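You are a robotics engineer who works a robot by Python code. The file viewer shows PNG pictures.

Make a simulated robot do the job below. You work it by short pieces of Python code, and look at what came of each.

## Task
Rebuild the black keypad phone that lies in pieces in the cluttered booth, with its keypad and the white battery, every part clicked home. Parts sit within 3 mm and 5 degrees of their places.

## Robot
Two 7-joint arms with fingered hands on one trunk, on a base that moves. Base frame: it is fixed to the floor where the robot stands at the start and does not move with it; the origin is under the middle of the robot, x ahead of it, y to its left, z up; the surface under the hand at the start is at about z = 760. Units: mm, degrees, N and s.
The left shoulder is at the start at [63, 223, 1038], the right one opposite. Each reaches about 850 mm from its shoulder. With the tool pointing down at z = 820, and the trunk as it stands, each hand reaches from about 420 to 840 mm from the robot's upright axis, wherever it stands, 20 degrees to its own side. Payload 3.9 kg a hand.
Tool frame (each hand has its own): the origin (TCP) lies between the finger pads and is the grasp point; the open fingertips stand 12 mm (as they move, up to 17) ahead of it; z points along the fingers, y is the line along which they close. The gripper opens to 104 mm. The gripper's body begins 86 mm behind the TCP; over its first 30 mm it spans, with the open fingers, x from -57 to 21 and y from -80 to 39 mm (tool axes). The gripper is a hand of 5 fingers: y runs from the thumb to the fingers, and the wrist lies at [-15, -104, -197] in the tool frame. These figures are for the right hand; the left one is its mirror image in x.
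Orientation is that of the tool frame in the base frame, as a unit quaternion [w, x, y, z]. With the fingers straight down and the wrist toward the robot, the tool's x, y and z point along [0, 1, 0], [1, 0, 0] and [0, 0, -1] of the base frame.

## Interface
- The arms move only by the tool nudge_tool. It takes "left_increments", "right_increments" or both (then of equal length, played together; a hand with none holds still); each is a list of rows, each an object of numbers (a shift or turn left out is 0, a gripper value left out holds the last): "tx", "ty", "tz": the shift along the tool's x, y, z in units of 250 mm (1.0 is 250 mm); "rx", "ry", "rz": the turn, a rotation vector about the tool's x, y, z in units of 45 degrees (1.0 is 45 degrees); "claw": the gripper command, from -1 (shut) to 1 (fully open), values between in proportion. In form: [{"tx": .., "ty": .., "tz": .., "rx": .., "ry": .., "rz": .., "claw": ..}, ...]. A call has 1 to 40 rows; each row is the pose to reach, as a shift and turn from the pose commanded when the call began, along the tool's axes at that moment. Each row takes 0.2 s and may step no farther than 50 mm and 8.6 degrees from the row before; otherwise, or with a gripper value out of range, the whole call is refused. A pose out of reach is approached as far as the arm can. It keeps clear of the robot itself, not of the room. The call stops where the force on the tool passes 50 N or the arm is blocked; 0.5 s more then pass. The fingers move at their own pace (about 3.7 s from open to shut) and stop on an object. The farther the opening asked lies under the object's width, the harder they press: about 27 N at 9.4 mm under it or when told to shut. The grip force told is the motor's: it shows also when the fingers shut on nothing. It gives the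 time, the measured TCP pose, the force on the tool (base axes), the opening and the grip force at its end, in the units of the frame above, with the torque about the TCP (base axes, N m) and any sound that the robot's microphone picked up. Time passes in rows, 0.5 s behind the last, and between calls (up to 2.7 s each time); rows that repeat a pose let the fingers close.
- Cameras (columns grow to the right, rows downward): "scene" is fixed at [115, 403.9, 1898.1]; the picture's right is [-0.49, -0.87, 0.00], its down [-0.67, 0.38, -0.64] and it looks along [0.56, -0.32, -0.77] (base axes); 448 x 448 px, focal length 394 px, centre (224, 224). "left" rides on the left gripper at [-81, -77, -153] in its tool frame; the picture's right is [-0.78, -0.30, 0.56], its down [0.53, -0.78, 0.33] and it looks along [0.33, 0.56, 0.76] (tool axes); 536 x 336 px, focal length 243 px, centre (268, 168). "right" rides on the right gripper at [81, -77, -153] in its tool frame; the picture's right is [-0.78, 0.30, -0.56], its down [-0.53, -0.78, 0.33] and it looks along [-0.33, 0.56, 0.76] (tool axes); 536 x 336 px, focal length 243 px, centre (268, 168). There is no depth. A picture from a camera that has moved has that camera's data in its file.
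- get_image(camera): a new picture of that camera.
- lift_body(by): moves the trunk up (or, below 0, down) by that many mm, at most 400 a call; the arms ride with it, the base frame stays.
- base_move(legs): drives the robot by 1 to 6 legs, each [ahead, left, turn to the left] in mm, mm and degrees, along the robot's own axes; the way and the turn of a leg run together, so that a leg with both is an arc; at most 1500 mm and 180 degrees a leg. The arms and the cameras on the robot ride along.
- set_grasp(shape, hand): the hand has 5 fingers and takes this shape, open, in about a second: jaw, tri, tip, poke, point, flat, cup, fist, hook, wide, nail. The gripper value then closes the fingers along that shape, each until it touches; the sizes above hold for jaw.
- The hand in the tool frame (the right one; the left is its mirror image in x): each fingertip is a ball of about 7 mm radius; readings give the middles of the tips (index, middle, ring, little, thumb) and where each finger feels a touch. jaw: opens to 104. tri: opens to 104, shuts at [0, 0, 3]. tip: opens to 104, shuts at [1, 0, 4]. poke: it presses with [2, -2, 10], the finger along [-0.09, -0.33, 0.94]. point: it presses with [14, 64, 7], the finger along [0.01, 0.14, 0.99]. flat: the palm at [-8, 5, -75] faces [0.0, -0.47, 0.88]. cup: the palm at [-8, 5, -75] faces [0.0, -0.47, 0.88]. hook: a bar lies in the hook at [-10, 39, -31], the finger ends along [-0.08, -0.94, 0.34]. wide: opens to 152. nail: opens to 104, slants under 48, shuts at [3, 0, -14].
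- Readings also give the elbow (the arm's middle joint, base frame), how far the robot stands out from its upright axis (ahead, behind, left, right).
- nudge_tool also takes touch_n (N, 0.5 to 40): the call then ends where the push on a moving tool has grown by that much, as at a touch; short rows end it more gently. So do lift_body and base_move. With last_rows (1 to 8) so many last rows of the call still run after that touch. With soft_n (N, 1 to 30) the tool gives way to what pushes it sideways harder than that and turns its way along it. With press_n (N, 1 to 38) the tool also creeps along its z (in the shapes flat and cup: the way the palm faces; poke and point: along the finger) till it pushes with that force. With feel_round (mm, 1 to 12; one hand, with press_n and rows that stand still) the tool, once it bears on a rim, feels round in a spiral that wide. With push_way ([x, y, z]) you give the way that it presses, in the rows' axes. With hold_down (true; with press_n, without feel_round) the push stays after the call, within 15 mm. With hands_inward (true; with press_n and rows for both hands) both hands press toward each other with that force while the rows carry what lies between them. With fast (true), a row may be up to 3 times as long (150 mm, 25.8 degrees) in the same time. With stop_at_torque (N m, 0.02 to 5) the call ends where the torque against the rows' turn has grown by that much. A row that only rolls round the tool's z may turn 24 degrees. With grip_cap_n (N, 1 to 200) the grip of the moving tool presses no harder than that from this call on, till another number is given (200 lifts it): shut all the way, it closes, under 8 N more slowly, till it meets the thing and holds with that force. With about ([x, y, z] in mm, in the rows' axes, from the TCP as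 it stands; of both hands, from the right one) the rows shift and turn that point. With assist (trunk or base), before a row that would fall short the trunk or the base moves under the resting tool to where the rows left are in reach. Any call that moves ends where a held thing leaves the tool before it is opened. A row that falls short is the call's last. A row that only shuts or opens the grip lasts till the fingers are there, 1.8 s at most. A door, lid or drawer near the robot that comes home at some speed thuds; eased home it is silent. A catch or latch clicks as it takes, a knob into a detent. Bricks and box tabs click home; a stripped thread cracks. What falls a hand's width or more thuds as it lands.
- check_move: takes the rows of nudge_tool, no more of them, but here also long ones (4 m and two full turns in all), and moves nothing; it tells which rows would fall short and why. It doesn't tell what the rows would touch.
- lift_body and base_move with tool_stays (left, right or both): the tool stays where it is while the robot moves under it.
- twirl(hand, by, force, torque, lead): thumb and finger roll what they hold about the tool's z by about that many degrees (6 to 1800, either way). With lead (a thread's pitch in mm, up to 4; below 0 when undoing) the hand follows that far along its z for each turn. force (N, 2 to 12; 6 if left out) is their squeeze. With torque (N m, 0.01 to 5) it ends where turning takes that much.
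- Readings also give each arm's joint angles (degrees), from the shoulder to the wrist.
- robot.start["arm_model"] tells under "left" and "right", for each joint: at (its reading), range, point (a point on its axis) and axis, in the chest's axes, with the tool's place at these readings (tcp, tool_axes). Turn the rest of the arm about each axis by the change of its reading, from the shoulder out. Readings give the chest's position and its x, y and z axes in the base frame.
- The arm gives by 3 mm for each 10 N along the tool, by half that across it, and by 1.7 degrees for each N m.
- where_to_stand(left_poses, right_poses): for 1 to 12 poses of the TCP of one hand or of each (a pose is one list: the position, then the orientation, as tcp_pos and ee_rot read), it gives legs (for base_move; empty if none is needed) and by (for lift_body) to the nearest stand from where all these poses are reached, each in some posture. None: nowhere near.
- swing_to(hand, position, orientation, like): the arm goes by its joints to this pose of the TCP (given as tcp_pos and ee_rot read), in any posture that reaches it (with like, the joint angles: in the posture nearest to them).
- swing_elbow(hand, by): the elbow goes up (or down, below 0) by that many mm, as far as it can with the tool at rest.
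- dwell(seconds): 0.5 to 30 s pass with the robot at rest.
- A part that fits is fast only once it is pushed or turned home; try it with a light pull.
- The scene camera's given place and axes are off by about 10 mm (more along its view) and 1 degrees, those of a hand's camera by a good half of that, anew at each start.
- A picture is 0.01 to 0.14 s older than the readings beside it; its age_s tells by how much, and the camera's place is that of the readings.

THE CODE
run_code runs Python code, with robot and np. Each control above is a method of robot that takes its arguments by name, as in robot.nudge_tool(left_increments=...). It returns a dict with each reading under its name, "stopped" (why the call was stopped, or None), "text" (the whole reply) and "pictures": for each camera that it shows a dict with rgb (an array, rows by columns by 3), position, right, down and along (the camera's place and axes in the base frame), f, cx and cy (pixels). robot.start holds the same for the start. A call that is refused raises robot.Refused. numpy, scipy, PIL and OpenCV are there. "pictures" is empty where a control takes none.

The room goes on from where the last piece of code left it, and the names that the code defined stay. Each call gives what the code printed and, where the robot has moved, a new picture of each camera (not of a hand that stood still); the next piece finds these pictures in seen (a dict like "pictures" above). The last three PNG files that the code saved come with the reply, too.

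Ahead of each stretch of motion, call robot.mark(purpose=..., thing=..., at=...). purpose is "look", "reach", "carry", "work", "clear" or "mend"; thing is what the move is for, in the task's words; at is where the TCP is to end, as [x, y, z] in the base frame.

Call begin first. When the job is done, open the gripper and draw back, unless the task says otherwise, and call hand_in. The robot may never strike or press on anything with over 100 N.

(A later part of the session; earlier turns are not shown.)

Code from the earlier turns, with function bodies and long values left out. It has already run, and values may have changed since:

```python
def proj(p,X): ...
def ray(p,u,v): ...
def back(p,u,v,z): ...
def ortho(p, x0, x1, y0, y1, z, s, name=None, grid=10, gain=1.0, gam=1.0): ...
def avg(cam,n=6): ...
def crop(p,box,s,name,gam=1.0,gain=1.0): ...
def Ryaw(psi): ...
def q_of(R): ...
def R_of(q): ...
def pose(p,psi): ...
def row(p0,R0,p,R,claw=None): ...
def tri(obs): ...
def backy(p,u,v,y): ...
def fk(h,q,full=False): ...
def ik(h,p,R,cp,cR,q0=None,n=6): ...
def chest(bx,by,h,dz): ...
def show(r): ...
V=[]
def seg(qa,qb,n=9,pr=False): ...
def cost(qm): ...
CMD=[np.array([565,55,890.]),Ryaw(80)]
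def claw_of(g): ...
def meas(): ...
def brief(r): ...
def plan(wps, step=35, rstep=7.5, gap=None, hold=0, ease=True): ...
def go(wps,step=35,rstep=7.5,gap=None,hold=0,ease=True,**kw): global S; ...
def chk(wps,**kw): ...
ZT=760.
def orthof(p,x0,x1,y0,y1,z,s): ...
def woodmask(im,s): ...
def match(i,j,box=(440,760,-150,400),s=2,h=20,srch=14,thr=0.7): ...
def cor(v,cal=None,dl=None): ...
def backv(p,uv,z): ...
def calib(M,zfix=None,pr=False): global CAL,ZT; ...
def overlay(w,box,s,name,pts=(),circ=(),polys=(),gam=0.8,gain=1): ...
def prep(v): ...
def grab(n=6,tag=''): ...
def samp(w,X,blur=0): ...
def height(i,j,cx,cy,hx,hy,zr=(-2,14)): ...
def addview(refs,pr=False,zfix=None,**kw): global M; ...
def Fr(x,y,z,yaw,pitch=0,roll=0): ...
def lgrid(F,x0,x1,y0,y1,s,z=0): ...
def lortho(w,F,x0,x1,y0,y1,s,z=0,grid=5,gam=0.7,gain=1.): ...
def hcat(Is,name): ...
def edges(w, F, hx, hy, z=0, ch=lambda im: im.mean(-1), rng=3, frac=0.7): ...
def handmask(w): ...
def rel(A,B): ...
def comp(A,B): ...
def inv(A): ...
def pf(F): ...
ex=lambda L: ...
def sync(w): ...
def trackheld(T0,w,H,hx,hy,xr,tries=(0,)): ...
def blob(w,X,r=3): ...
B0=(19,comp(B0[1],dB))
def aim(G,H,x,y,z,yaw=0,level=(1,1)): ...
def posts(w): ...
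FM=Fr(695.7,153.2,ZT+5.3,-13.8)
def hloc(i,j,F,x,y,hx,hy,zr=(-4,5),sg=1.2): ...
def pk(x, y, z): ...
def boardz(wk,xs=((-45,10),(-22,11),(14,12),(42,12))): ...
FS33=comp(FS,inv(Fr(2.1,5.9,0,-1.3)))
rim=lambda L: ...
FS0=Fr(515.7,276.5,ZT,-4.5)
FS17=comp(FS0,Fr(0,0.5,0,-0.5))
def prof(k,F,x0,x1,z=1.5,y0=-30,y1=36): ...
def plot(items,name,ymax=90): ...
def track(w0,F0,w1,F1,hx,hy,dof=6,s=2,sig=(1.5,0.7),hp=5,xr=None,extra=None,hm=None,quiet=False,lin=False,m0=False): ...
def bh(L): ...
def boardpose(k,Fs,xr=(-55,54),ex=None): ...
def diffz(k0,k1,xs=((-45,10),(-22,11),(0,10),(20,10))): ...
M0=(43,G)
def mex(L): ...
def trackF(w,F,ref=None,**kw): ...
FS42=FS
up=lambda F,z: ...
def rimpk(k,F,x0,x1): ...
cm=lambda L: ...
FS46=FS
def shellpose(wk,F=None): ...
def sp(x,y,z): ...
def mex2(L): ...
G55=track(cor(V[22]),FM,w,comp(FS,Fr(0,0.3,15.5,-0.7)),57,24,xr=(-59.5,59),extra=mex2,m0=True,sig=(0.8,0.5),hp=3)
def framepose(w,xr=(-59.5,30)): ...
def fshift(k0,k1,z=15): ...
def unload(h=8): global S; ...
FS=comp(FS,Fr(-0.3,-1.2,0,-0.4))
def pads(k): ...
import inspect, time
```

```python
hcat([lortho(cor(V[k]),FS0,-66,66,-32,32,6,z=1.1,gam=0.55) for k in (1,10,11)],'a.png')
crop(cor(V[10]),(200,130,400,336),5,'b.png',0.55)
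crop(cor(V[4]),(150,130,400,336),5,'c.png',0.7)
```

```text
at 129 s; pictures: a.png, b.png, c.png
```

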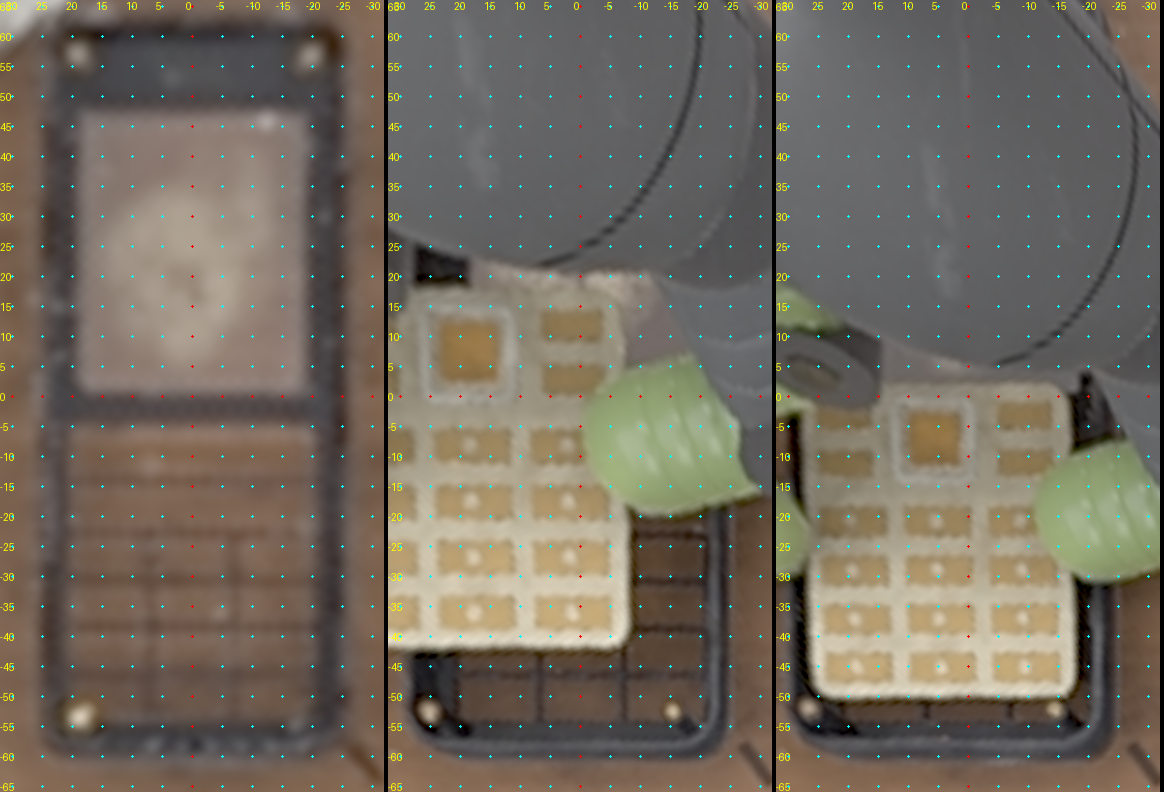

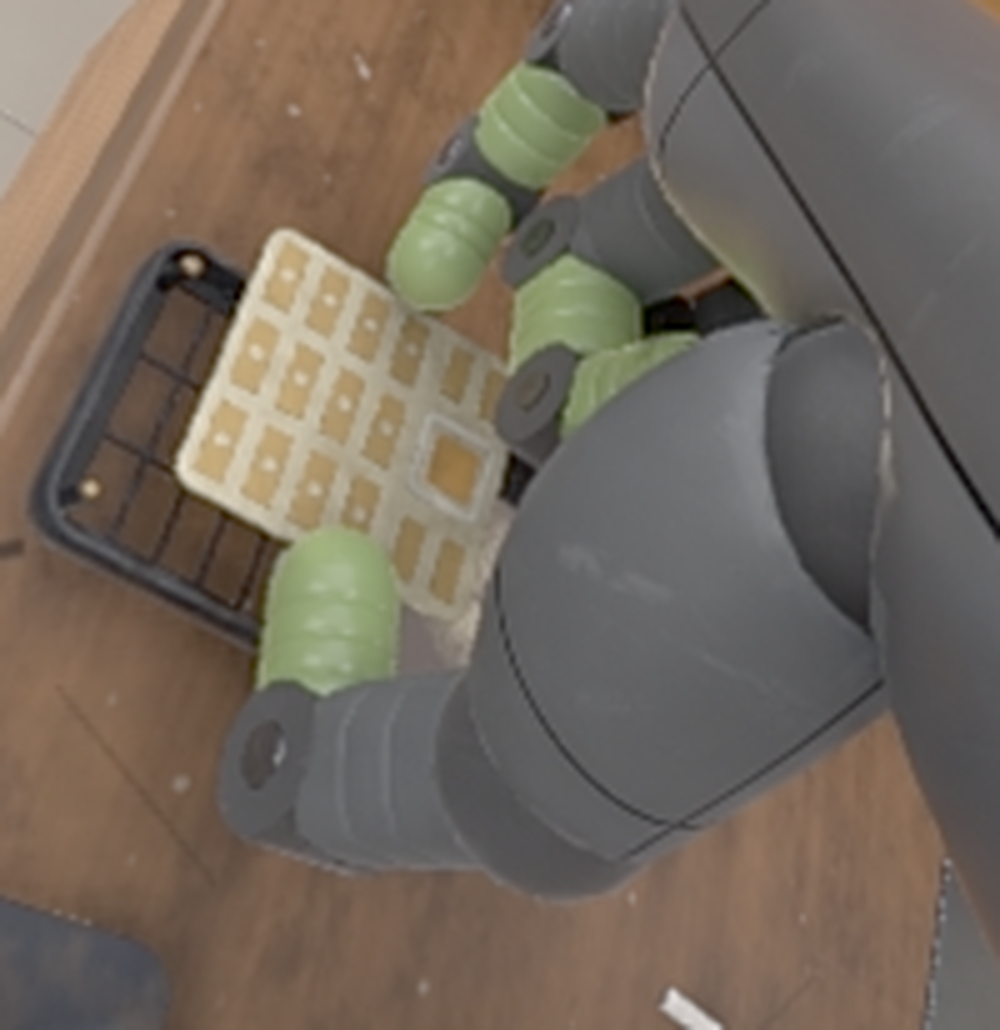

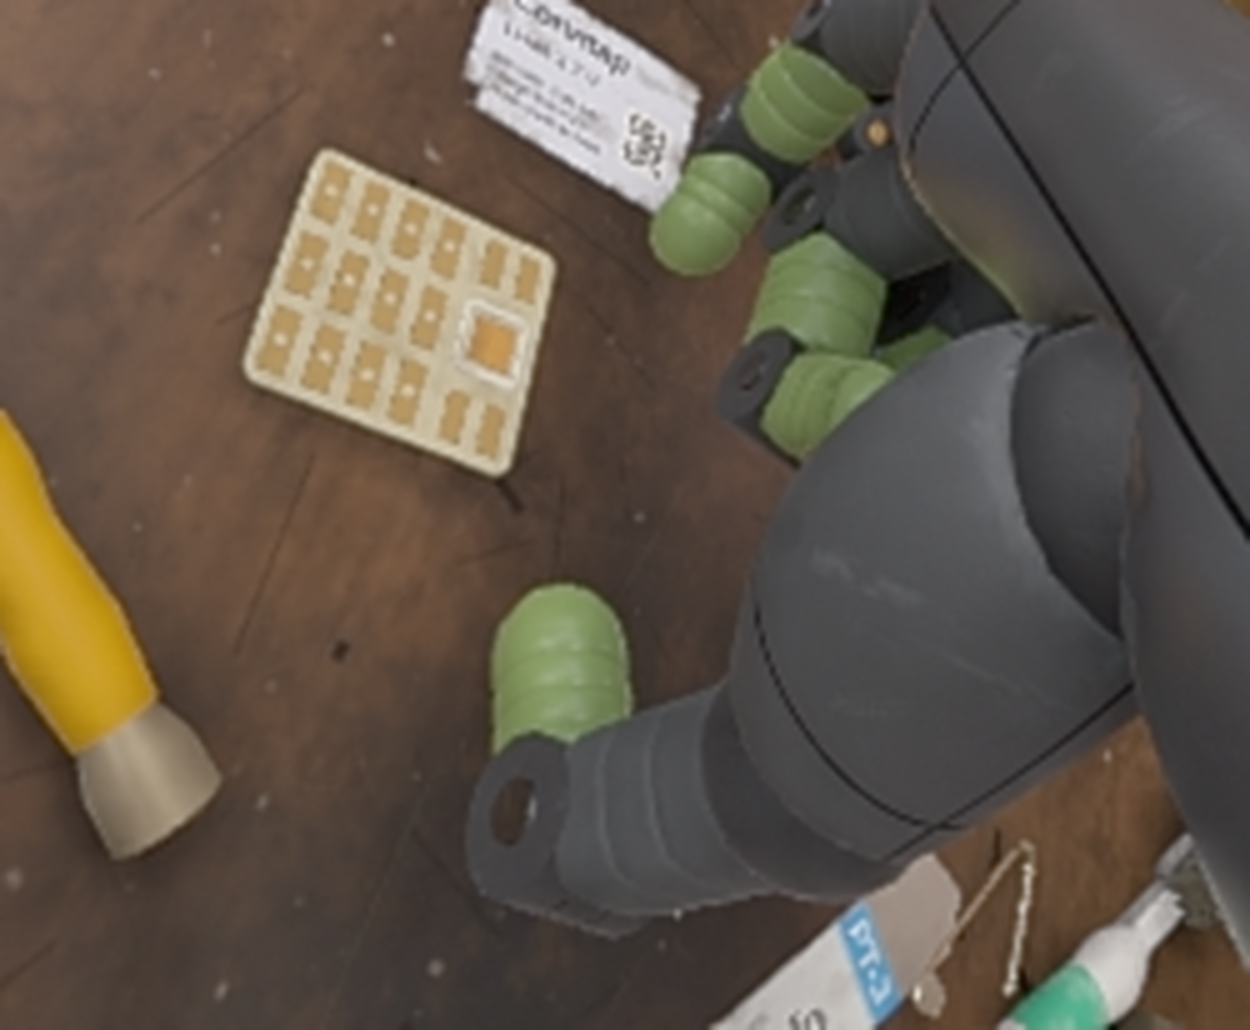

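```python
crop(cor(V[1]),(0,0,536,336),2.6,'a.png',0.7)
crop(cor(V[0]),(0,0,536,336),2.6,'b.png',0.7)
ortho(cor(V[1]),420,820,-30,420,ZT,2.6,'c.png',grid=20,gam=0.7);
```

```text
at 129 s; pictures: a.png, b.png, c.png
```

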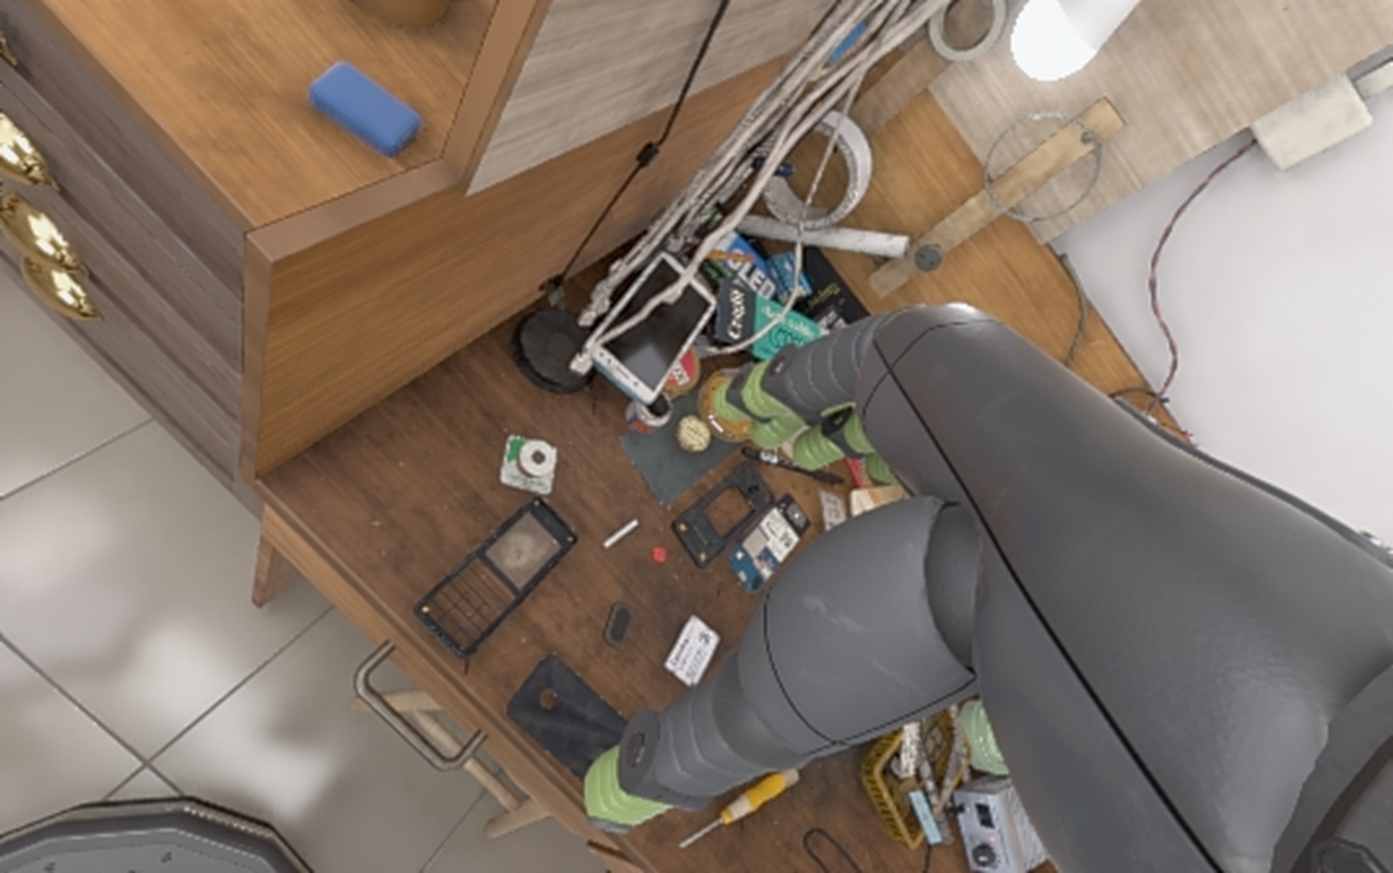

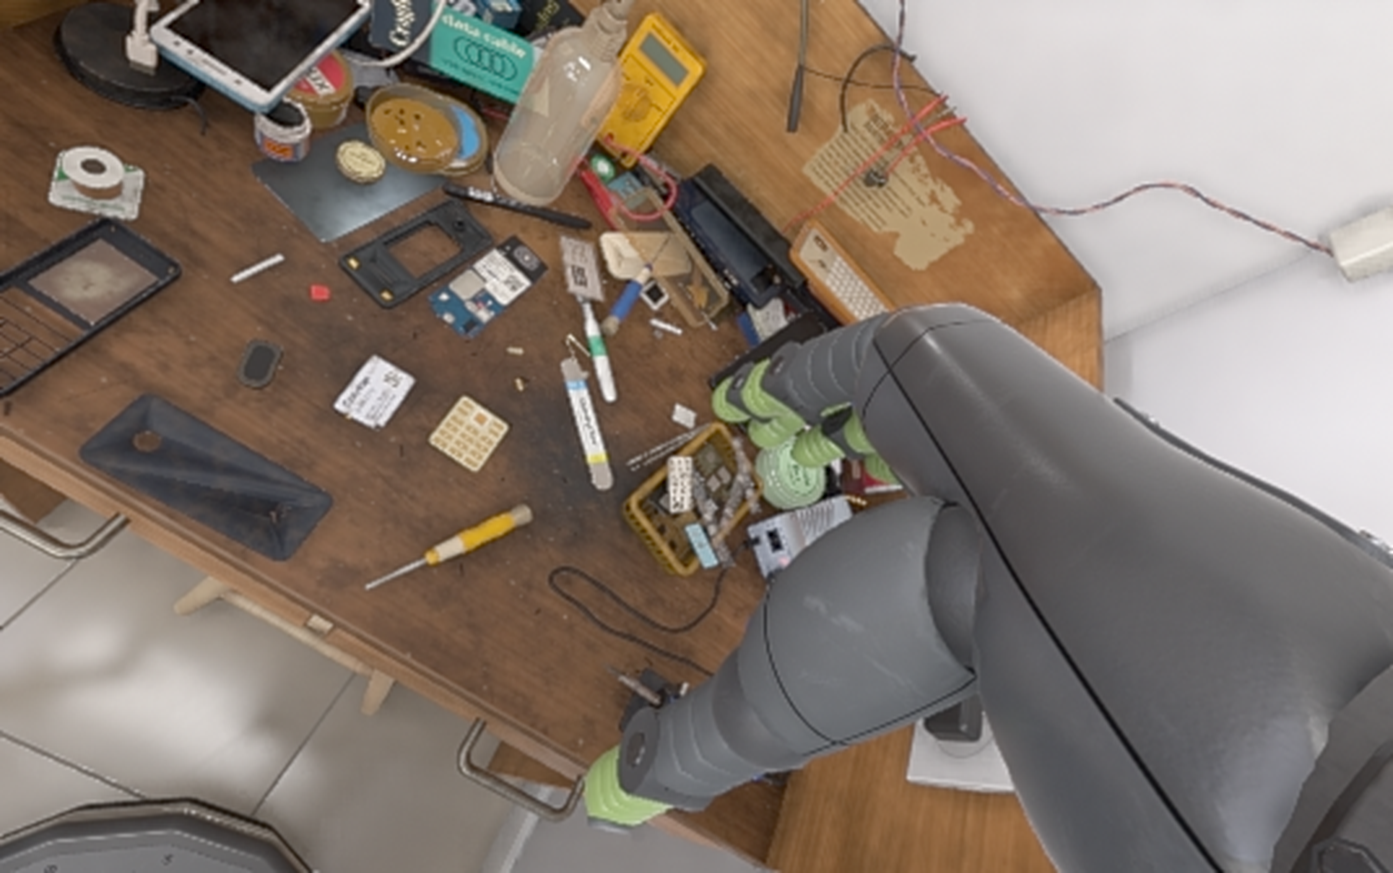

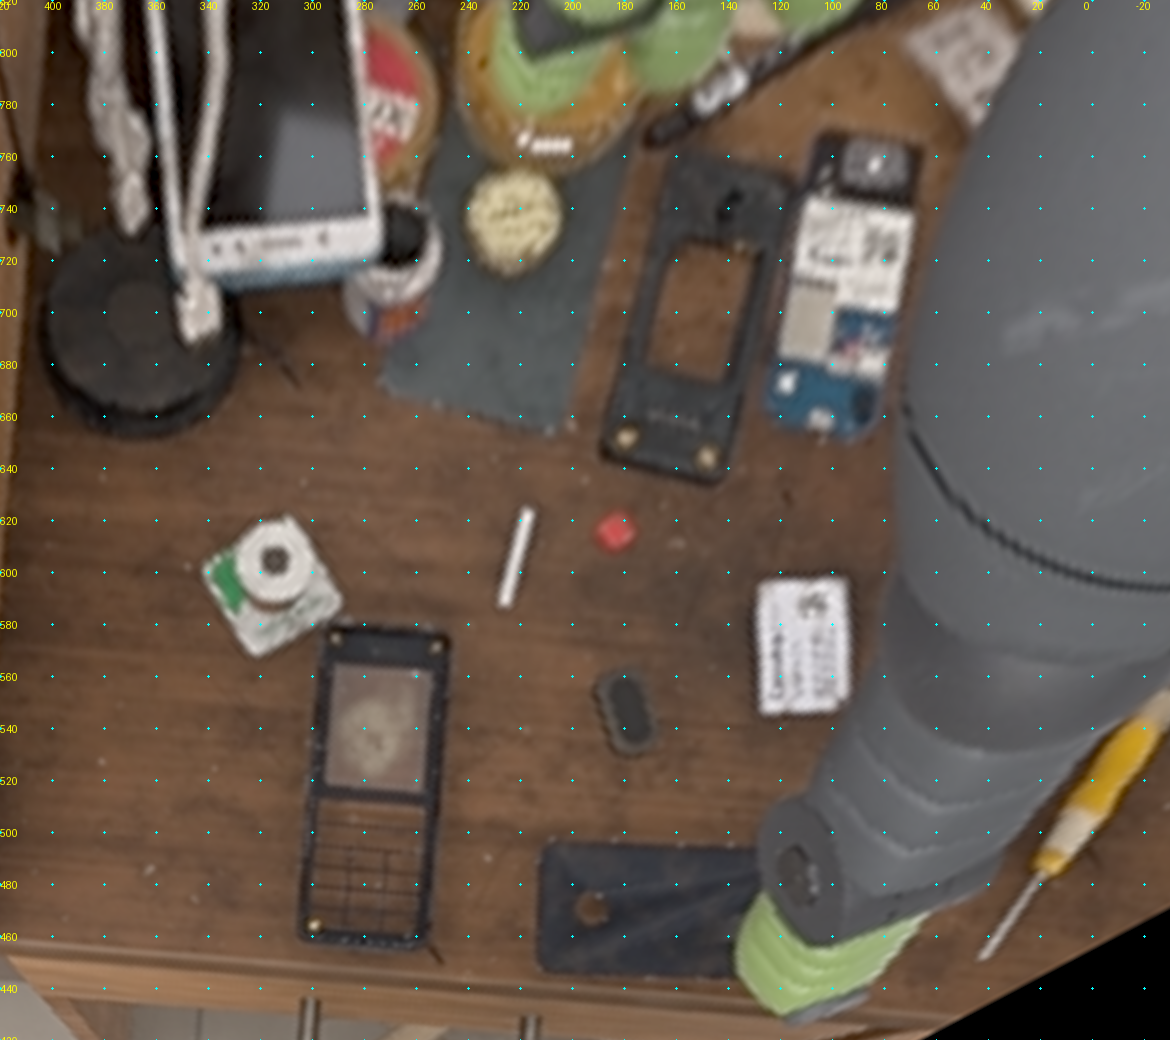

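```python
print('FM',pf(FM),'M0',M0[0],pf(M0[1]))
for k,F_ in ((43,M0[1]),(44,M0[1])):
    w=cor(V[k]); G_=trackF(w,F_); print(k,pf(G_),'tcp in frame',rel(G_,(w['tcp'],w['R']))[0]); print(V[k]['tips'][[0,4]])
w44=cor(V[44]); H44=rel((w44['tcp'],w44['R']),G_)
w=cor(V[45])
for pit in (-12,12):
    G_=trackF(w,comp(comp((w['tcp'],w['R']),H44),Fr(0,0,0,0,pit))); print(pit,pf(G_))
print('B0',B0[0],pf(B0[1]))
for k in (24,25,26,27,30,31): print(k,V[k]['tips'][[0,4]].tolist(),cor(V[k])['tcp'])
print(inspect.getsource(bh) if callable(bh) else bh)
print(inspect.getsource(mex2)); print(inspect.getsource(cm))
```

```text
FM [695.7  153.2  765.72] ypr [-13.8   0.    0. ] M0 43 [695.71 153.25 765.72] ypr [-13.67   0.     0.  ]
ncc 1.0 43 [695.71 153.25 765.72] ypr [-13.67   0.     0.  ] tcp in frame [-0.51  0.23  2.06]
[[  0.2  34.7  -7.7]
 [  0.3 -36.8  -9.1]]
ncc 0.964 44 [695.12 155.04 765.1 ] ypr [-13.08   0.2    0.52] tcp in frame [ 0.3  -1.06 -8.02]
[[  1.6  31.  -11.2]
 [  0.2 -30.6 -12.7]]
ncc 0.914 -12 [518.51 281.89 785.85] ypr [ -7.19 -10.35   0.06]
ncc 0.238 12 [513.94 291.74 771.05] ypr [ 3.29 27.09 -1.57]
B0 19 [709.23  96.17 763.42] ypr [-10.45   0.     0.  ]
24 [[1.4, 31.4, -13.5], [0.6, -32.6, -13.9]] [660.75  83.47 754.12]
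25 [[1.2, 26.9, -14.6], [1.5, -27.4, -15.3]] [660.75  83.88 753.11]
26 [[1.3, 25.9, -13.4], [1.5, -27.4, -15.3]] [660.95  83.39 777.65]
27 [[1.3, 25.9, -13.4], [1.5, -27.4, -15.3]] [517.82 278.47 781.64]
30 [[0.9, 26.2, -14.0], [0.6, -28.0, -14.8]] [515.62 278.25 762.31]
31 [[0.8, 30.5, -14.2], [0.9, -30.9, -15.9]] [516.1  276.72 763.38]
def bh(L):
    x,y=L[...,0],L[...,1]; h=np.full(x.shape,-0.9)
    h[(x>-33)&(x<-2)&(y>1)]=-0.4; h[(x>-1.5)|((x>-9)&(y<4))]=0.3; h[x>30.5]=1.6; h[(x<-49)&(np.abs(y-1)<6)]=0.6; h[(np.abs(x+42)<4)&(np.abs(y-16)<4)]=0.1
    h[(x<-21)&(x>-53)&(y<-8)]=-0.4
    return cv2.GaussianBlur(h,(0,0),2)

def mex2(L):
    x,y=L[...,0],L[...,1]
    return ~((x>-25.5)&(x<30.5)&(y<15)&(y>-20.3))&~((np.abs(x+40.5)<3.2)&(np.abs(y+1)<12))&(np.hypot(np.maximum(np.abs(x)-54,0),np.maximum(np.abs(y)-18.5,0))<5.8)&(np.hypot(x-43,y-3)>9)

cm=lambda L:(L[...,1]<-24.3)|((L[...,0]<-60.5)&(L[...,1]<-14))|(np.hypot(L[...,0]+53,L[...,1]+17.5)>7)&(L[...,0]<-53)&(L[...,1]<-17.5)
at 129 s; pictures: none, as the robot has not moved
```

```python
w=cor(V[62]); print(V[62].get('dl'))
Fg=comp(FS,Fr(0.3,1.3,0,-3.3))
Gs=shellpose(w,Fg); print(pf(Gs))
G=track(cor(V[59]),comp(FS,Fr(0,0,14.5,0)),w,comp(Fg,Fr(0,0,14.5,0)),57,24,xr=(-59.5,-15),extra=mex2,m0=True,sig=(1.5,0.8,0.5),hp=3,dof=3); print(pf(G),pf(rel(FS,G)))
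G=track(cor(V[55]),G55,w,comp(Fg,Fr(0,1,14.5,-0.5)),57,24,xr=(-59.5,-15),extra=mex2,m0=True,sig=(1.5,0.8,0.5),hp=3,dof=3); print(pf(G),pf(rel(FS,G)))
hcat([lortho(w,Gs,-66,66,-32,32,7,z=0,gam=0.5),lortho(w,G,-66,66,-32,32,7,z=0,gam=0.5)],'a.png')
```

```text
[-0.09 -0.1  -0.02  0.09 -0.6   0.7 ]
ncc 0.911 shell [-2.42  7.6   3.  ] ypr [3.48 0.   0.  ] at -50 [-52.33   4.57]
ncc 1.0 board [0.47 3.1  6.3 ] ypr [-3.85  0.    0.  ]
[511.3  287.41 760.42] ypr [-5.58  0.    0.  ]
ncc 0.924 [513.26 282.   774.92] ypr [-11.9   0.    0. ] [ 0.37  2.57 14.5 ] ypr [-2.84  0.    0.  ]
ncc 0.841 [513.54 283.23 774.92] ypr [-12.44   0.     0.  ] [ 0.44  3.83 14.5 ] ypr [-3.38  0.    0.  ]
at 129 s; pictures: a.png
```

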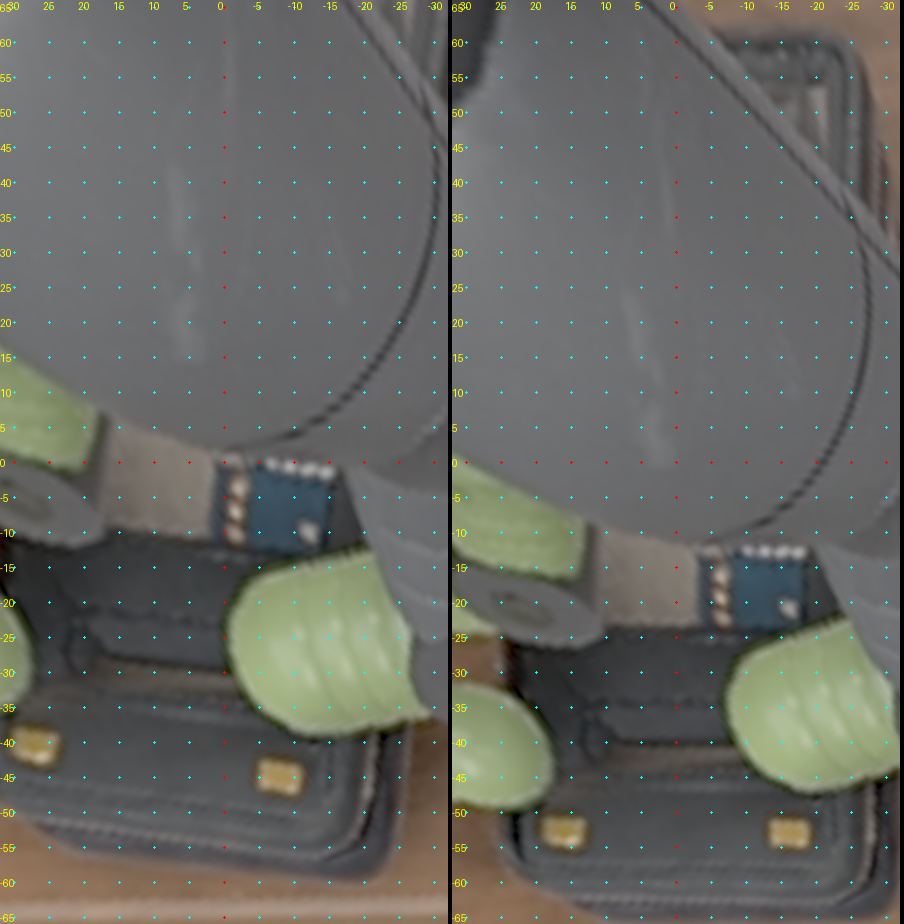

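```python
FS=Fr(513.2,281.8,760.42,-12.2)
robot.mark(purpose='mend',thing='rear frame',at=sp(-3,0.8,766.5).tolist())
go([(sp(-3,0.8,777),77.8)],step=18,gap=60,hold=2)
v=grab(8,tag='frame regrip hover'); w=addview([45,47,48,52,27],zfix=760.4); sync(w)
G=framepose(w); Gs=shellpose(w); print(pf(G),pf(Gs))
hcat([lortho(w,Gs,-66,66,-32,32,7,z=8,gam=0.5),lortho(w,G,-66,66,-32,32,7,z=0,gam=0.5)],'a.png')
```

```text
stopped: None | clock: 130.4 | tcp_pos: [510.0, 282.1, 777.1] | ee_rot: [-0.001, 0.107, 0.994, -0.001] | ft_force: [0.0, 0.0, -0.2] | mean force: [0.04, -0.4, -0.43] | moment: [-0.04, 0.03, 0.02] | finger_gap: 60.4 | grip_force: 0.1 | fingertips: [[0.5, 37.6, -5.2], [-8.3, -3.6, -47.2], [-25.0, -7.6, -54.4], [-35.8, -8.2, -62.0], [0.6, -38.2, -6.0]] | joint angles: [65.9, 28.8, -55.9, 104.2, 65.4, -73.5, -3.7] | elbow: [404.0, -93.7, 877.8] | right joints allow a turn about the tool's z of: [160.0, -170.0]
matches 125
cal [  0.33  -0.39  -0.44   0.92   0.2    6.22 760.37] sd [0.03 0.03 0.03 0.34 0.35 0.33 0.29] med px 0.035513546888906726 5294
view 63 tcp [510.19 282.74 776.49] cmd [510.44 283.22 777.  ] dl [ 0.02 -0.01 -0.04  0.18  0.41  0.08] psi 77.69103017774223
ncc 0.946 frame [ 0.02  1.06 14.01] ypr [-0.77 -0.02  1.44]
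ncc 0.93 shell [ 0.07 -0.38  3.  ] ypr [0.72 0.   0.  ] at -50 [-49.92  -1.  ]
ncc 0.984 board [ 0.59 -0.04  6.3 ] ypr [0.81 0.   0.  ]
[513.44 282.83 774.43] ypr [-12.97  -0.02   1.44] [513.19 281.42 760.42] ypr [-11.48   0.     0.  ]
at 130 s; pictures: scene, right, a.png
```

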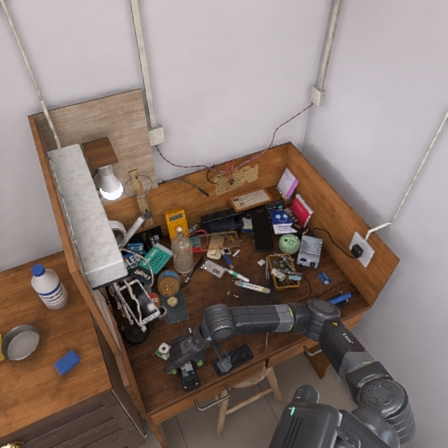

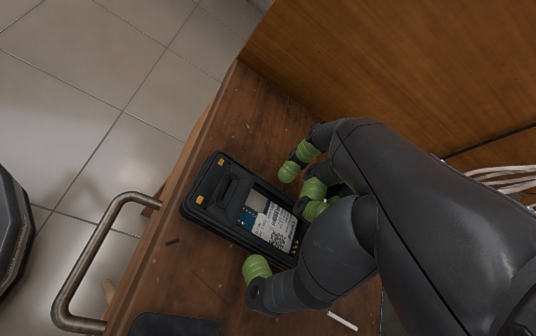

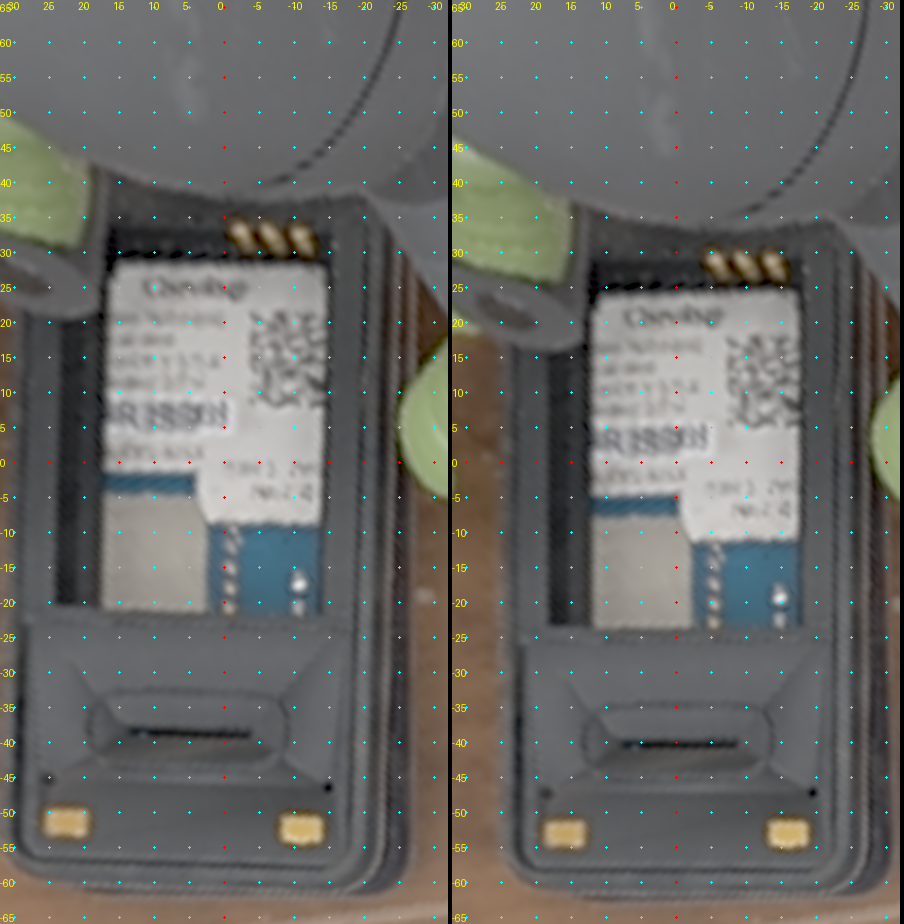

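```python
FS=Fr(513.3,281.5,760.42,-11.45)
crop(w,(170,140,320,290),7,'a.png',0.5)
crop(cor(V[55]),(120,130,300,290),6.5,'b.png',0.5)
crop(cor(V[58]),(100,130,300,300),6,'c.png',0.5)
print(pf(rel(FS,G)))
```

```text
[-0.13  1.34 14.01] ypr [-1.52 -0.02  1.44]
at 130 s; pictures: a.png, b.png, c.png
```

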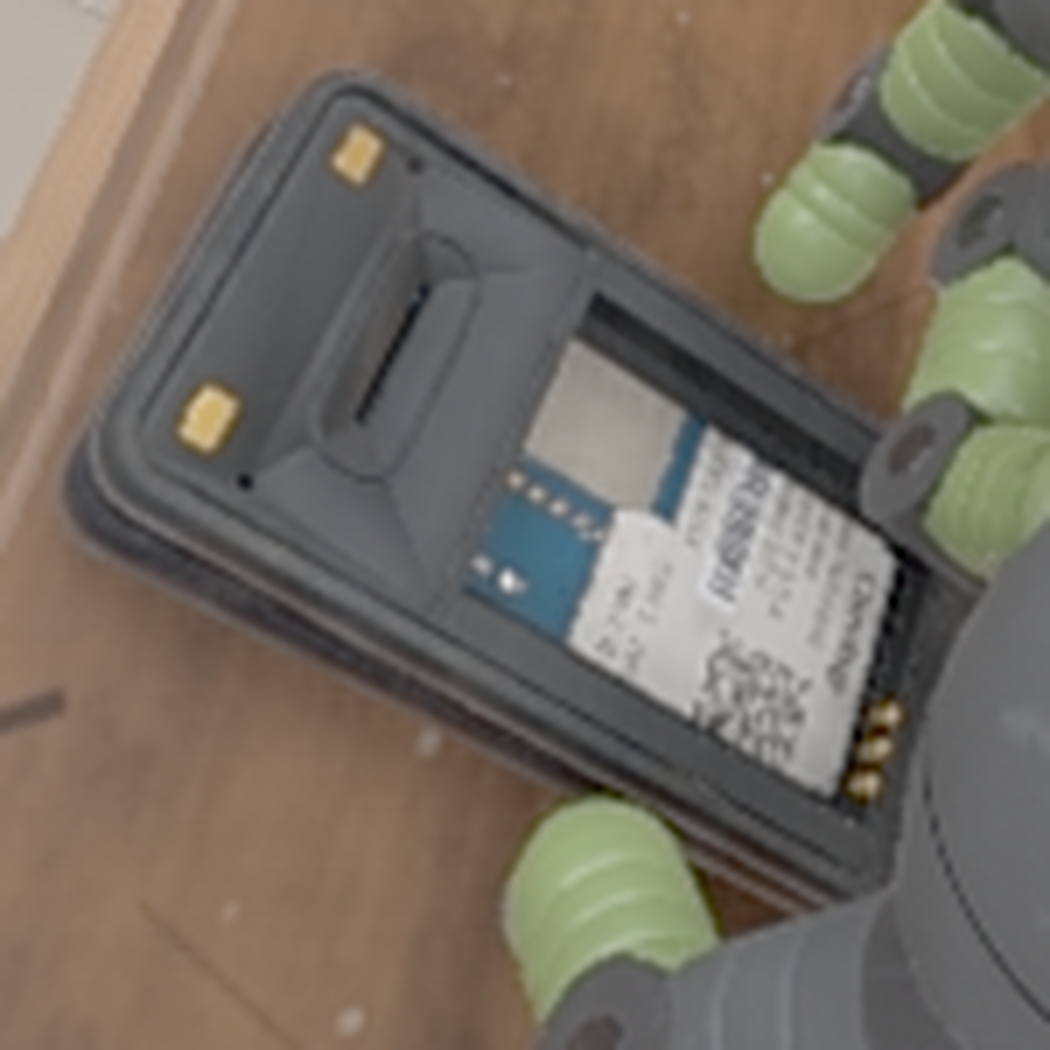

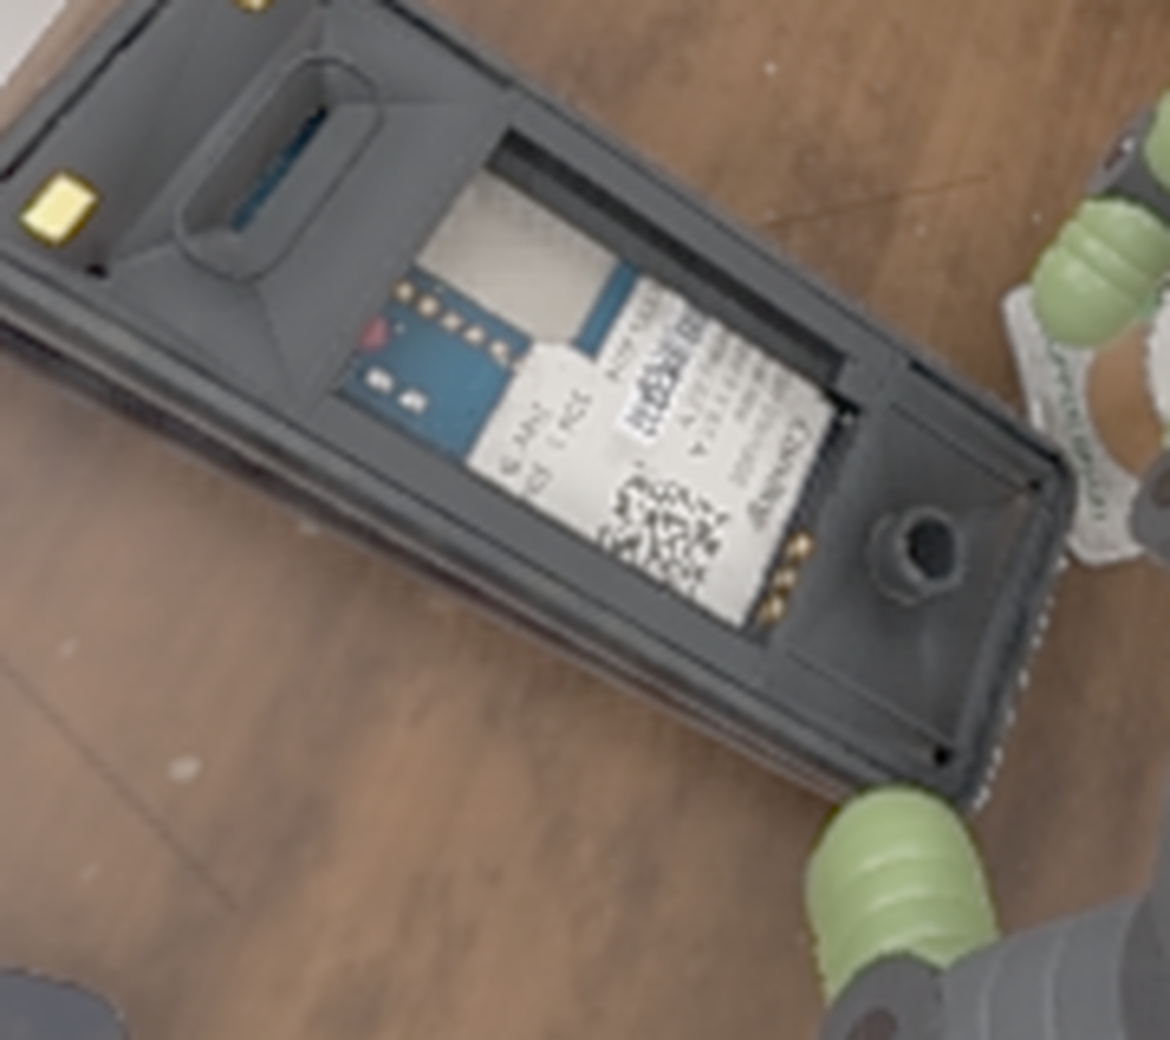

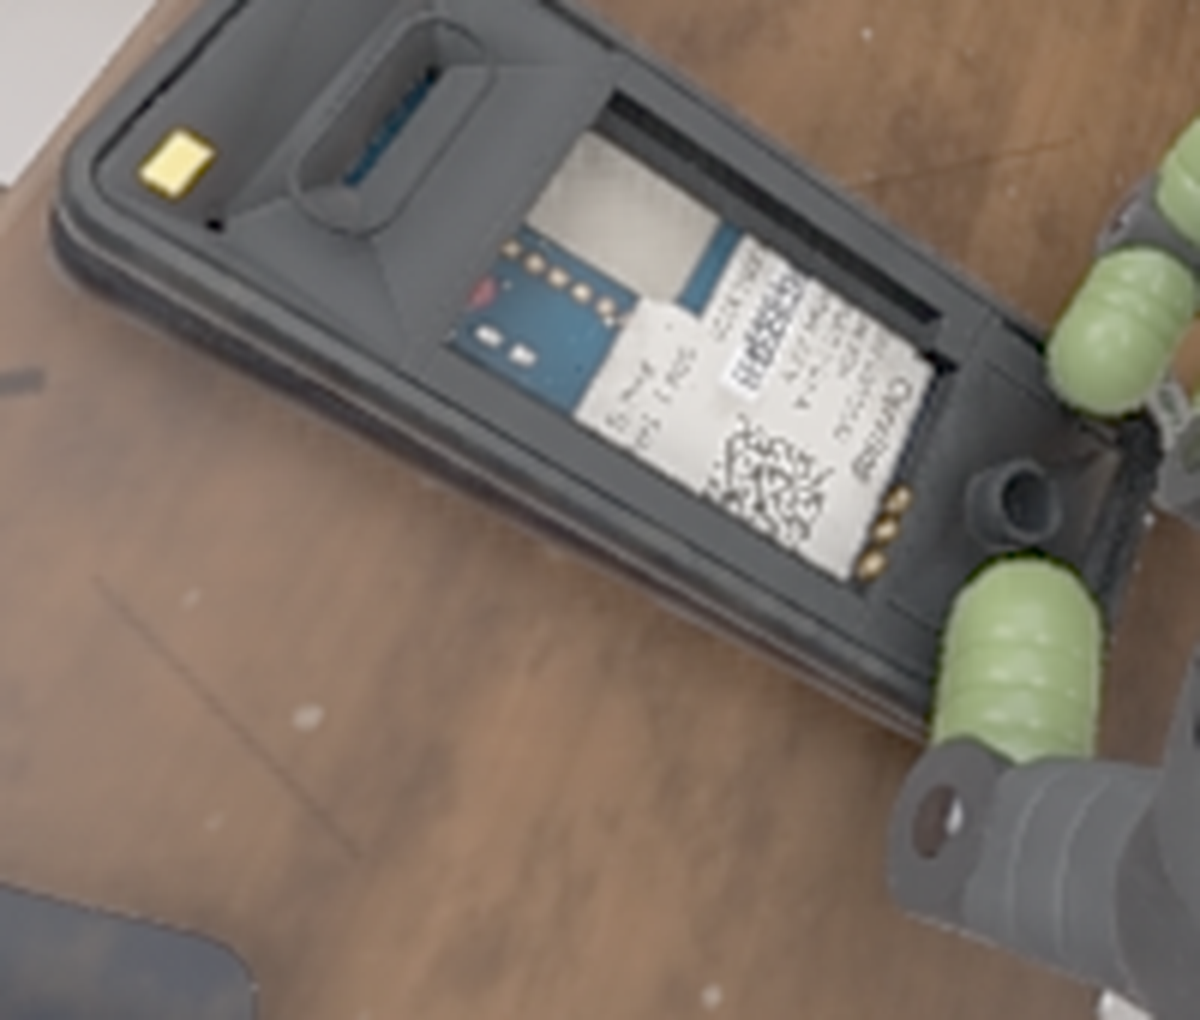

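```python
pt=G[0]+G[1]@[-3,0,0]; pt[2]=766.6
print(pt)
go([(pt,77.1)],step=8,gap=57)
go([(pt,77.1)],gap=0,hold=2,grip_cap_n=8)
v=grab(8,tag='frame regrip shut'); w=addview([63,47,48,52],zfix=760.4); 
G=framepose(w); Gs=shellpose(w); print(pf(G),pf(Gs))
crop(w,(170,140,320,290),7,'a.png',0.5);
```

```text
[510.52 283.51 766.6 ]
stopped: None | clock: 131.3 | tcp_pos: [511.4, 282.3, 766.8] | ee_rot: [-0.001, 0.111, 0.994, 0.002] | ft_force: [0.2, -0.8, 0.3] | moment: [0.01, -0.03, 0.02] | finger_gap: 57.8 | grip_force: 0.0 | fingertips: [[0.1, 32.7, -7.5], [-8.3, -3.6, -47.2], [-24.9, -6.6, -56.2], [-35.8, -8.2, -62.0], [0.0, -35.6, -8.3]] | joint angles: [64.6, 29.0, -56.3, 104.1, 64.2, -72.0, -3.8] | elbow: [403.3, -95.8, 872.4] | right joints allow a turn about the tool's z of: [160.0, -170.0]
stopped: None | clock: 133.1 | tcp_pos: [511.5, 282.3, 766.9] | ee_rot: [0.0, 0.111, 0.994, 0.002] | ft_force: [-0.6, 0.2, 0.7] | mean force: [-0.04, -0.26, 0.32] | moment: [0.04, -0.02, 0.02] | finger_gap: 49.9 | grip_force: 7.9 | fingertips: [[1.7, 30.2, -13.2], [-8.8, -4.5, -55.7], [-24.0, -6.8, -64.4], [-35.9, -7.2, -68.6], [0.4, -30.8, -13.6]] | touch: [[0.9, 26.5, -10.2], -, -, -, [0.0, -25.3, -13.2]] | joint angles: [64.6, 29.0, -56.3, 104.1, 64.2, -72.0, -3.9] | elbow: [403.3, -95.8, 872.4] | right joints allow a turn about the tool's z of: [160.0, -170.0]
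matches 98
cal [  0.33  -0.39  -0.44   0.88   0.2    6.22 760.37] sd [0.03 0.03 0.03 0.34 0.35 0.33 0.29] med px 0.03551163506105674 5392
view 64 tcp [510.98 282.93 766.11] cmd [510.52 283.51 766.6 ] dl [-0.   -0.06 -0.06 -0.36  0.27 -0.73] psi 77.21522628087035
ncc 0.914 frame [ 0.04  2.81 14.24] ypr [-0.68 -0.92 -1.4 ]
ncc 0.93 shell [0.09 0.46 3.  ] ypr [-0.33  0.    0.  ] at -50 [-49.91   0.75]
ncc 0.987 board [0.36 0.97 6.3 ] ypr [-0.13  0.    0.  ]
[513.89 284.25 774.66] ypr [-12.13  -0.92  -1.4 ] [513.48 281.94 760.42] ypr [-11.78   0.     0.  ]
at 133 s; pictures: scene, right, a.png
```

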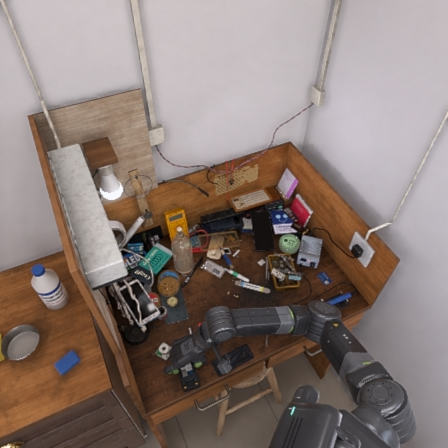

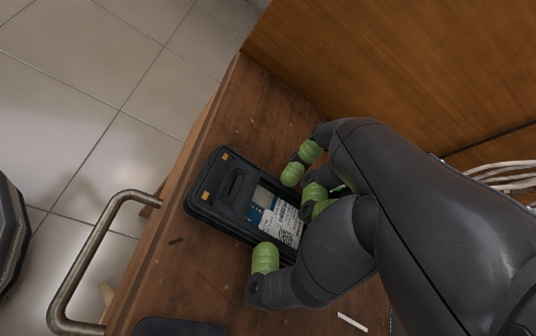

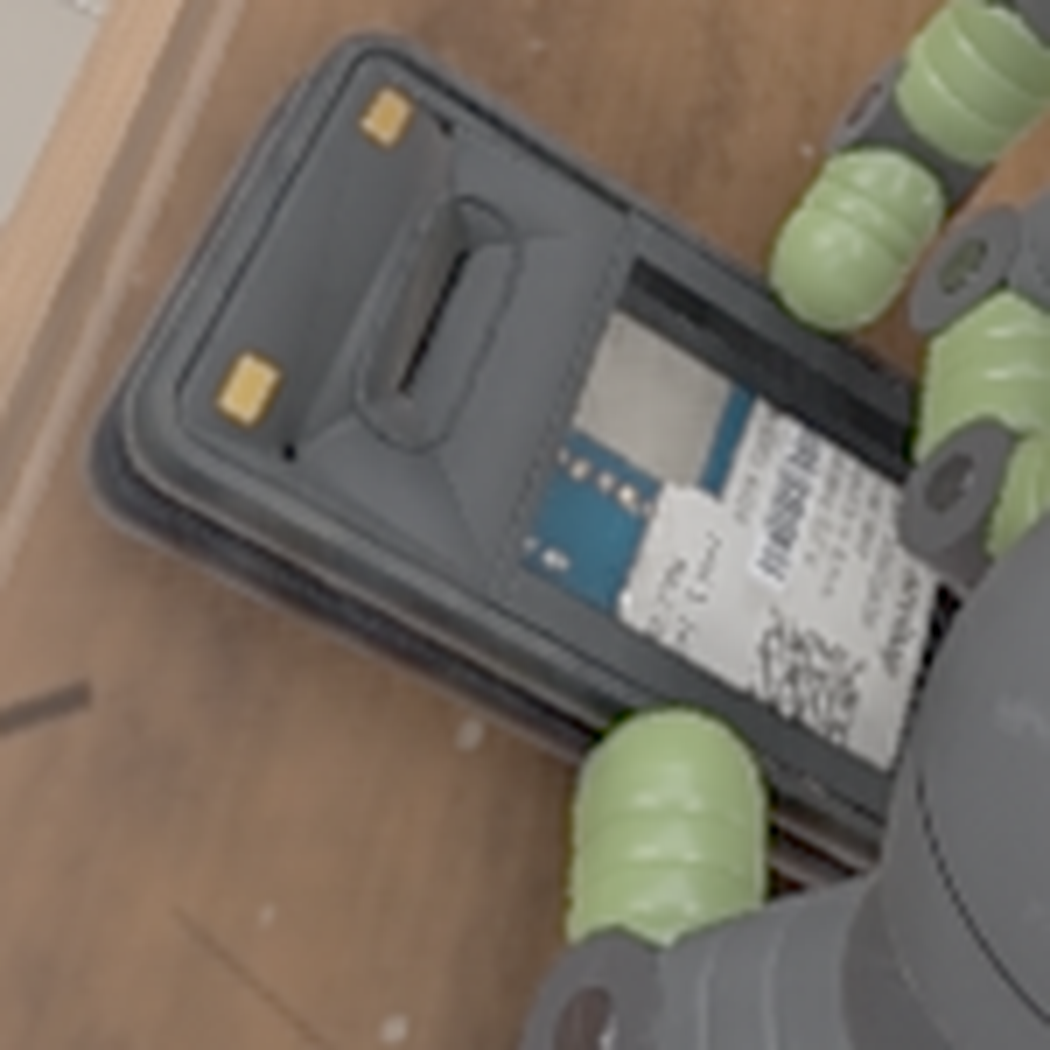

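```python
H=rel((w['tcp'],w['R']),G)
go([(CMD[0]+[0,0,28],77.1)],step=8)
v=grab(8,tag='frame lifted off'); w=addview([63,45,46,27],zfix=760.4); sync(w)
G=trackF(w,comp((w['tcp'],w['R']),H)); print(pf(G)); H=rel((w['tcp'],w['R']),G)
crop(w,(170,130,340,300),6,'a.png',0.5);
```

```text
stopped: None | clock: 134.5 | tcp_pos: [510.5, 284.1, 793.8] | ee_rot: [0.0, 0.111, 0.994, 0.002] | ft_force: [0.8, -0.3, -0.4] | moment: [-0.04, -0.01, -0.02] | finger_gap: 46.0 | grip_force: 7.9 | fingertips: [[1.7, 30.2, -13.2], [-9.1, -1.3, -59.6], [-24.4, -4.0, -66.3], [-37.2, -5.7, -69.6], [1.3, -30.6, -14.7]] | touch: [[-3.3, 25.9, -7.1], -, -, -, [2.0, -23.7, -13.1]] | joint angles: [67.4, 28.4, -55.0, 104.9, 66.0, -75.0, -2.3] | elbow: [409.8, -91.3, 886.2] | right joints allow a turn about the tool's z of: [160.0, -170.0]
matches 81
cal [  0.34  -0.39  -0.43   0.87   0.2    6.22 760.37] sd [0.03 0.03 0.03 0.33 0.35 0.32 0.29] med px 0.035477744713047696 5473
view 65 tcp [510.86 284.62 793.74] cmd [510.52 283.51 794.6 ] dl [ 0.12 -0.05 -0.02  0.03  0.21 -0.13] psi 77.24168815029252
ncc 0.929 [512.92 286.25 803.73] ypr [-13.19  -2.44  -6.81]
at 134 s; pictures: scene, right, a.png
```

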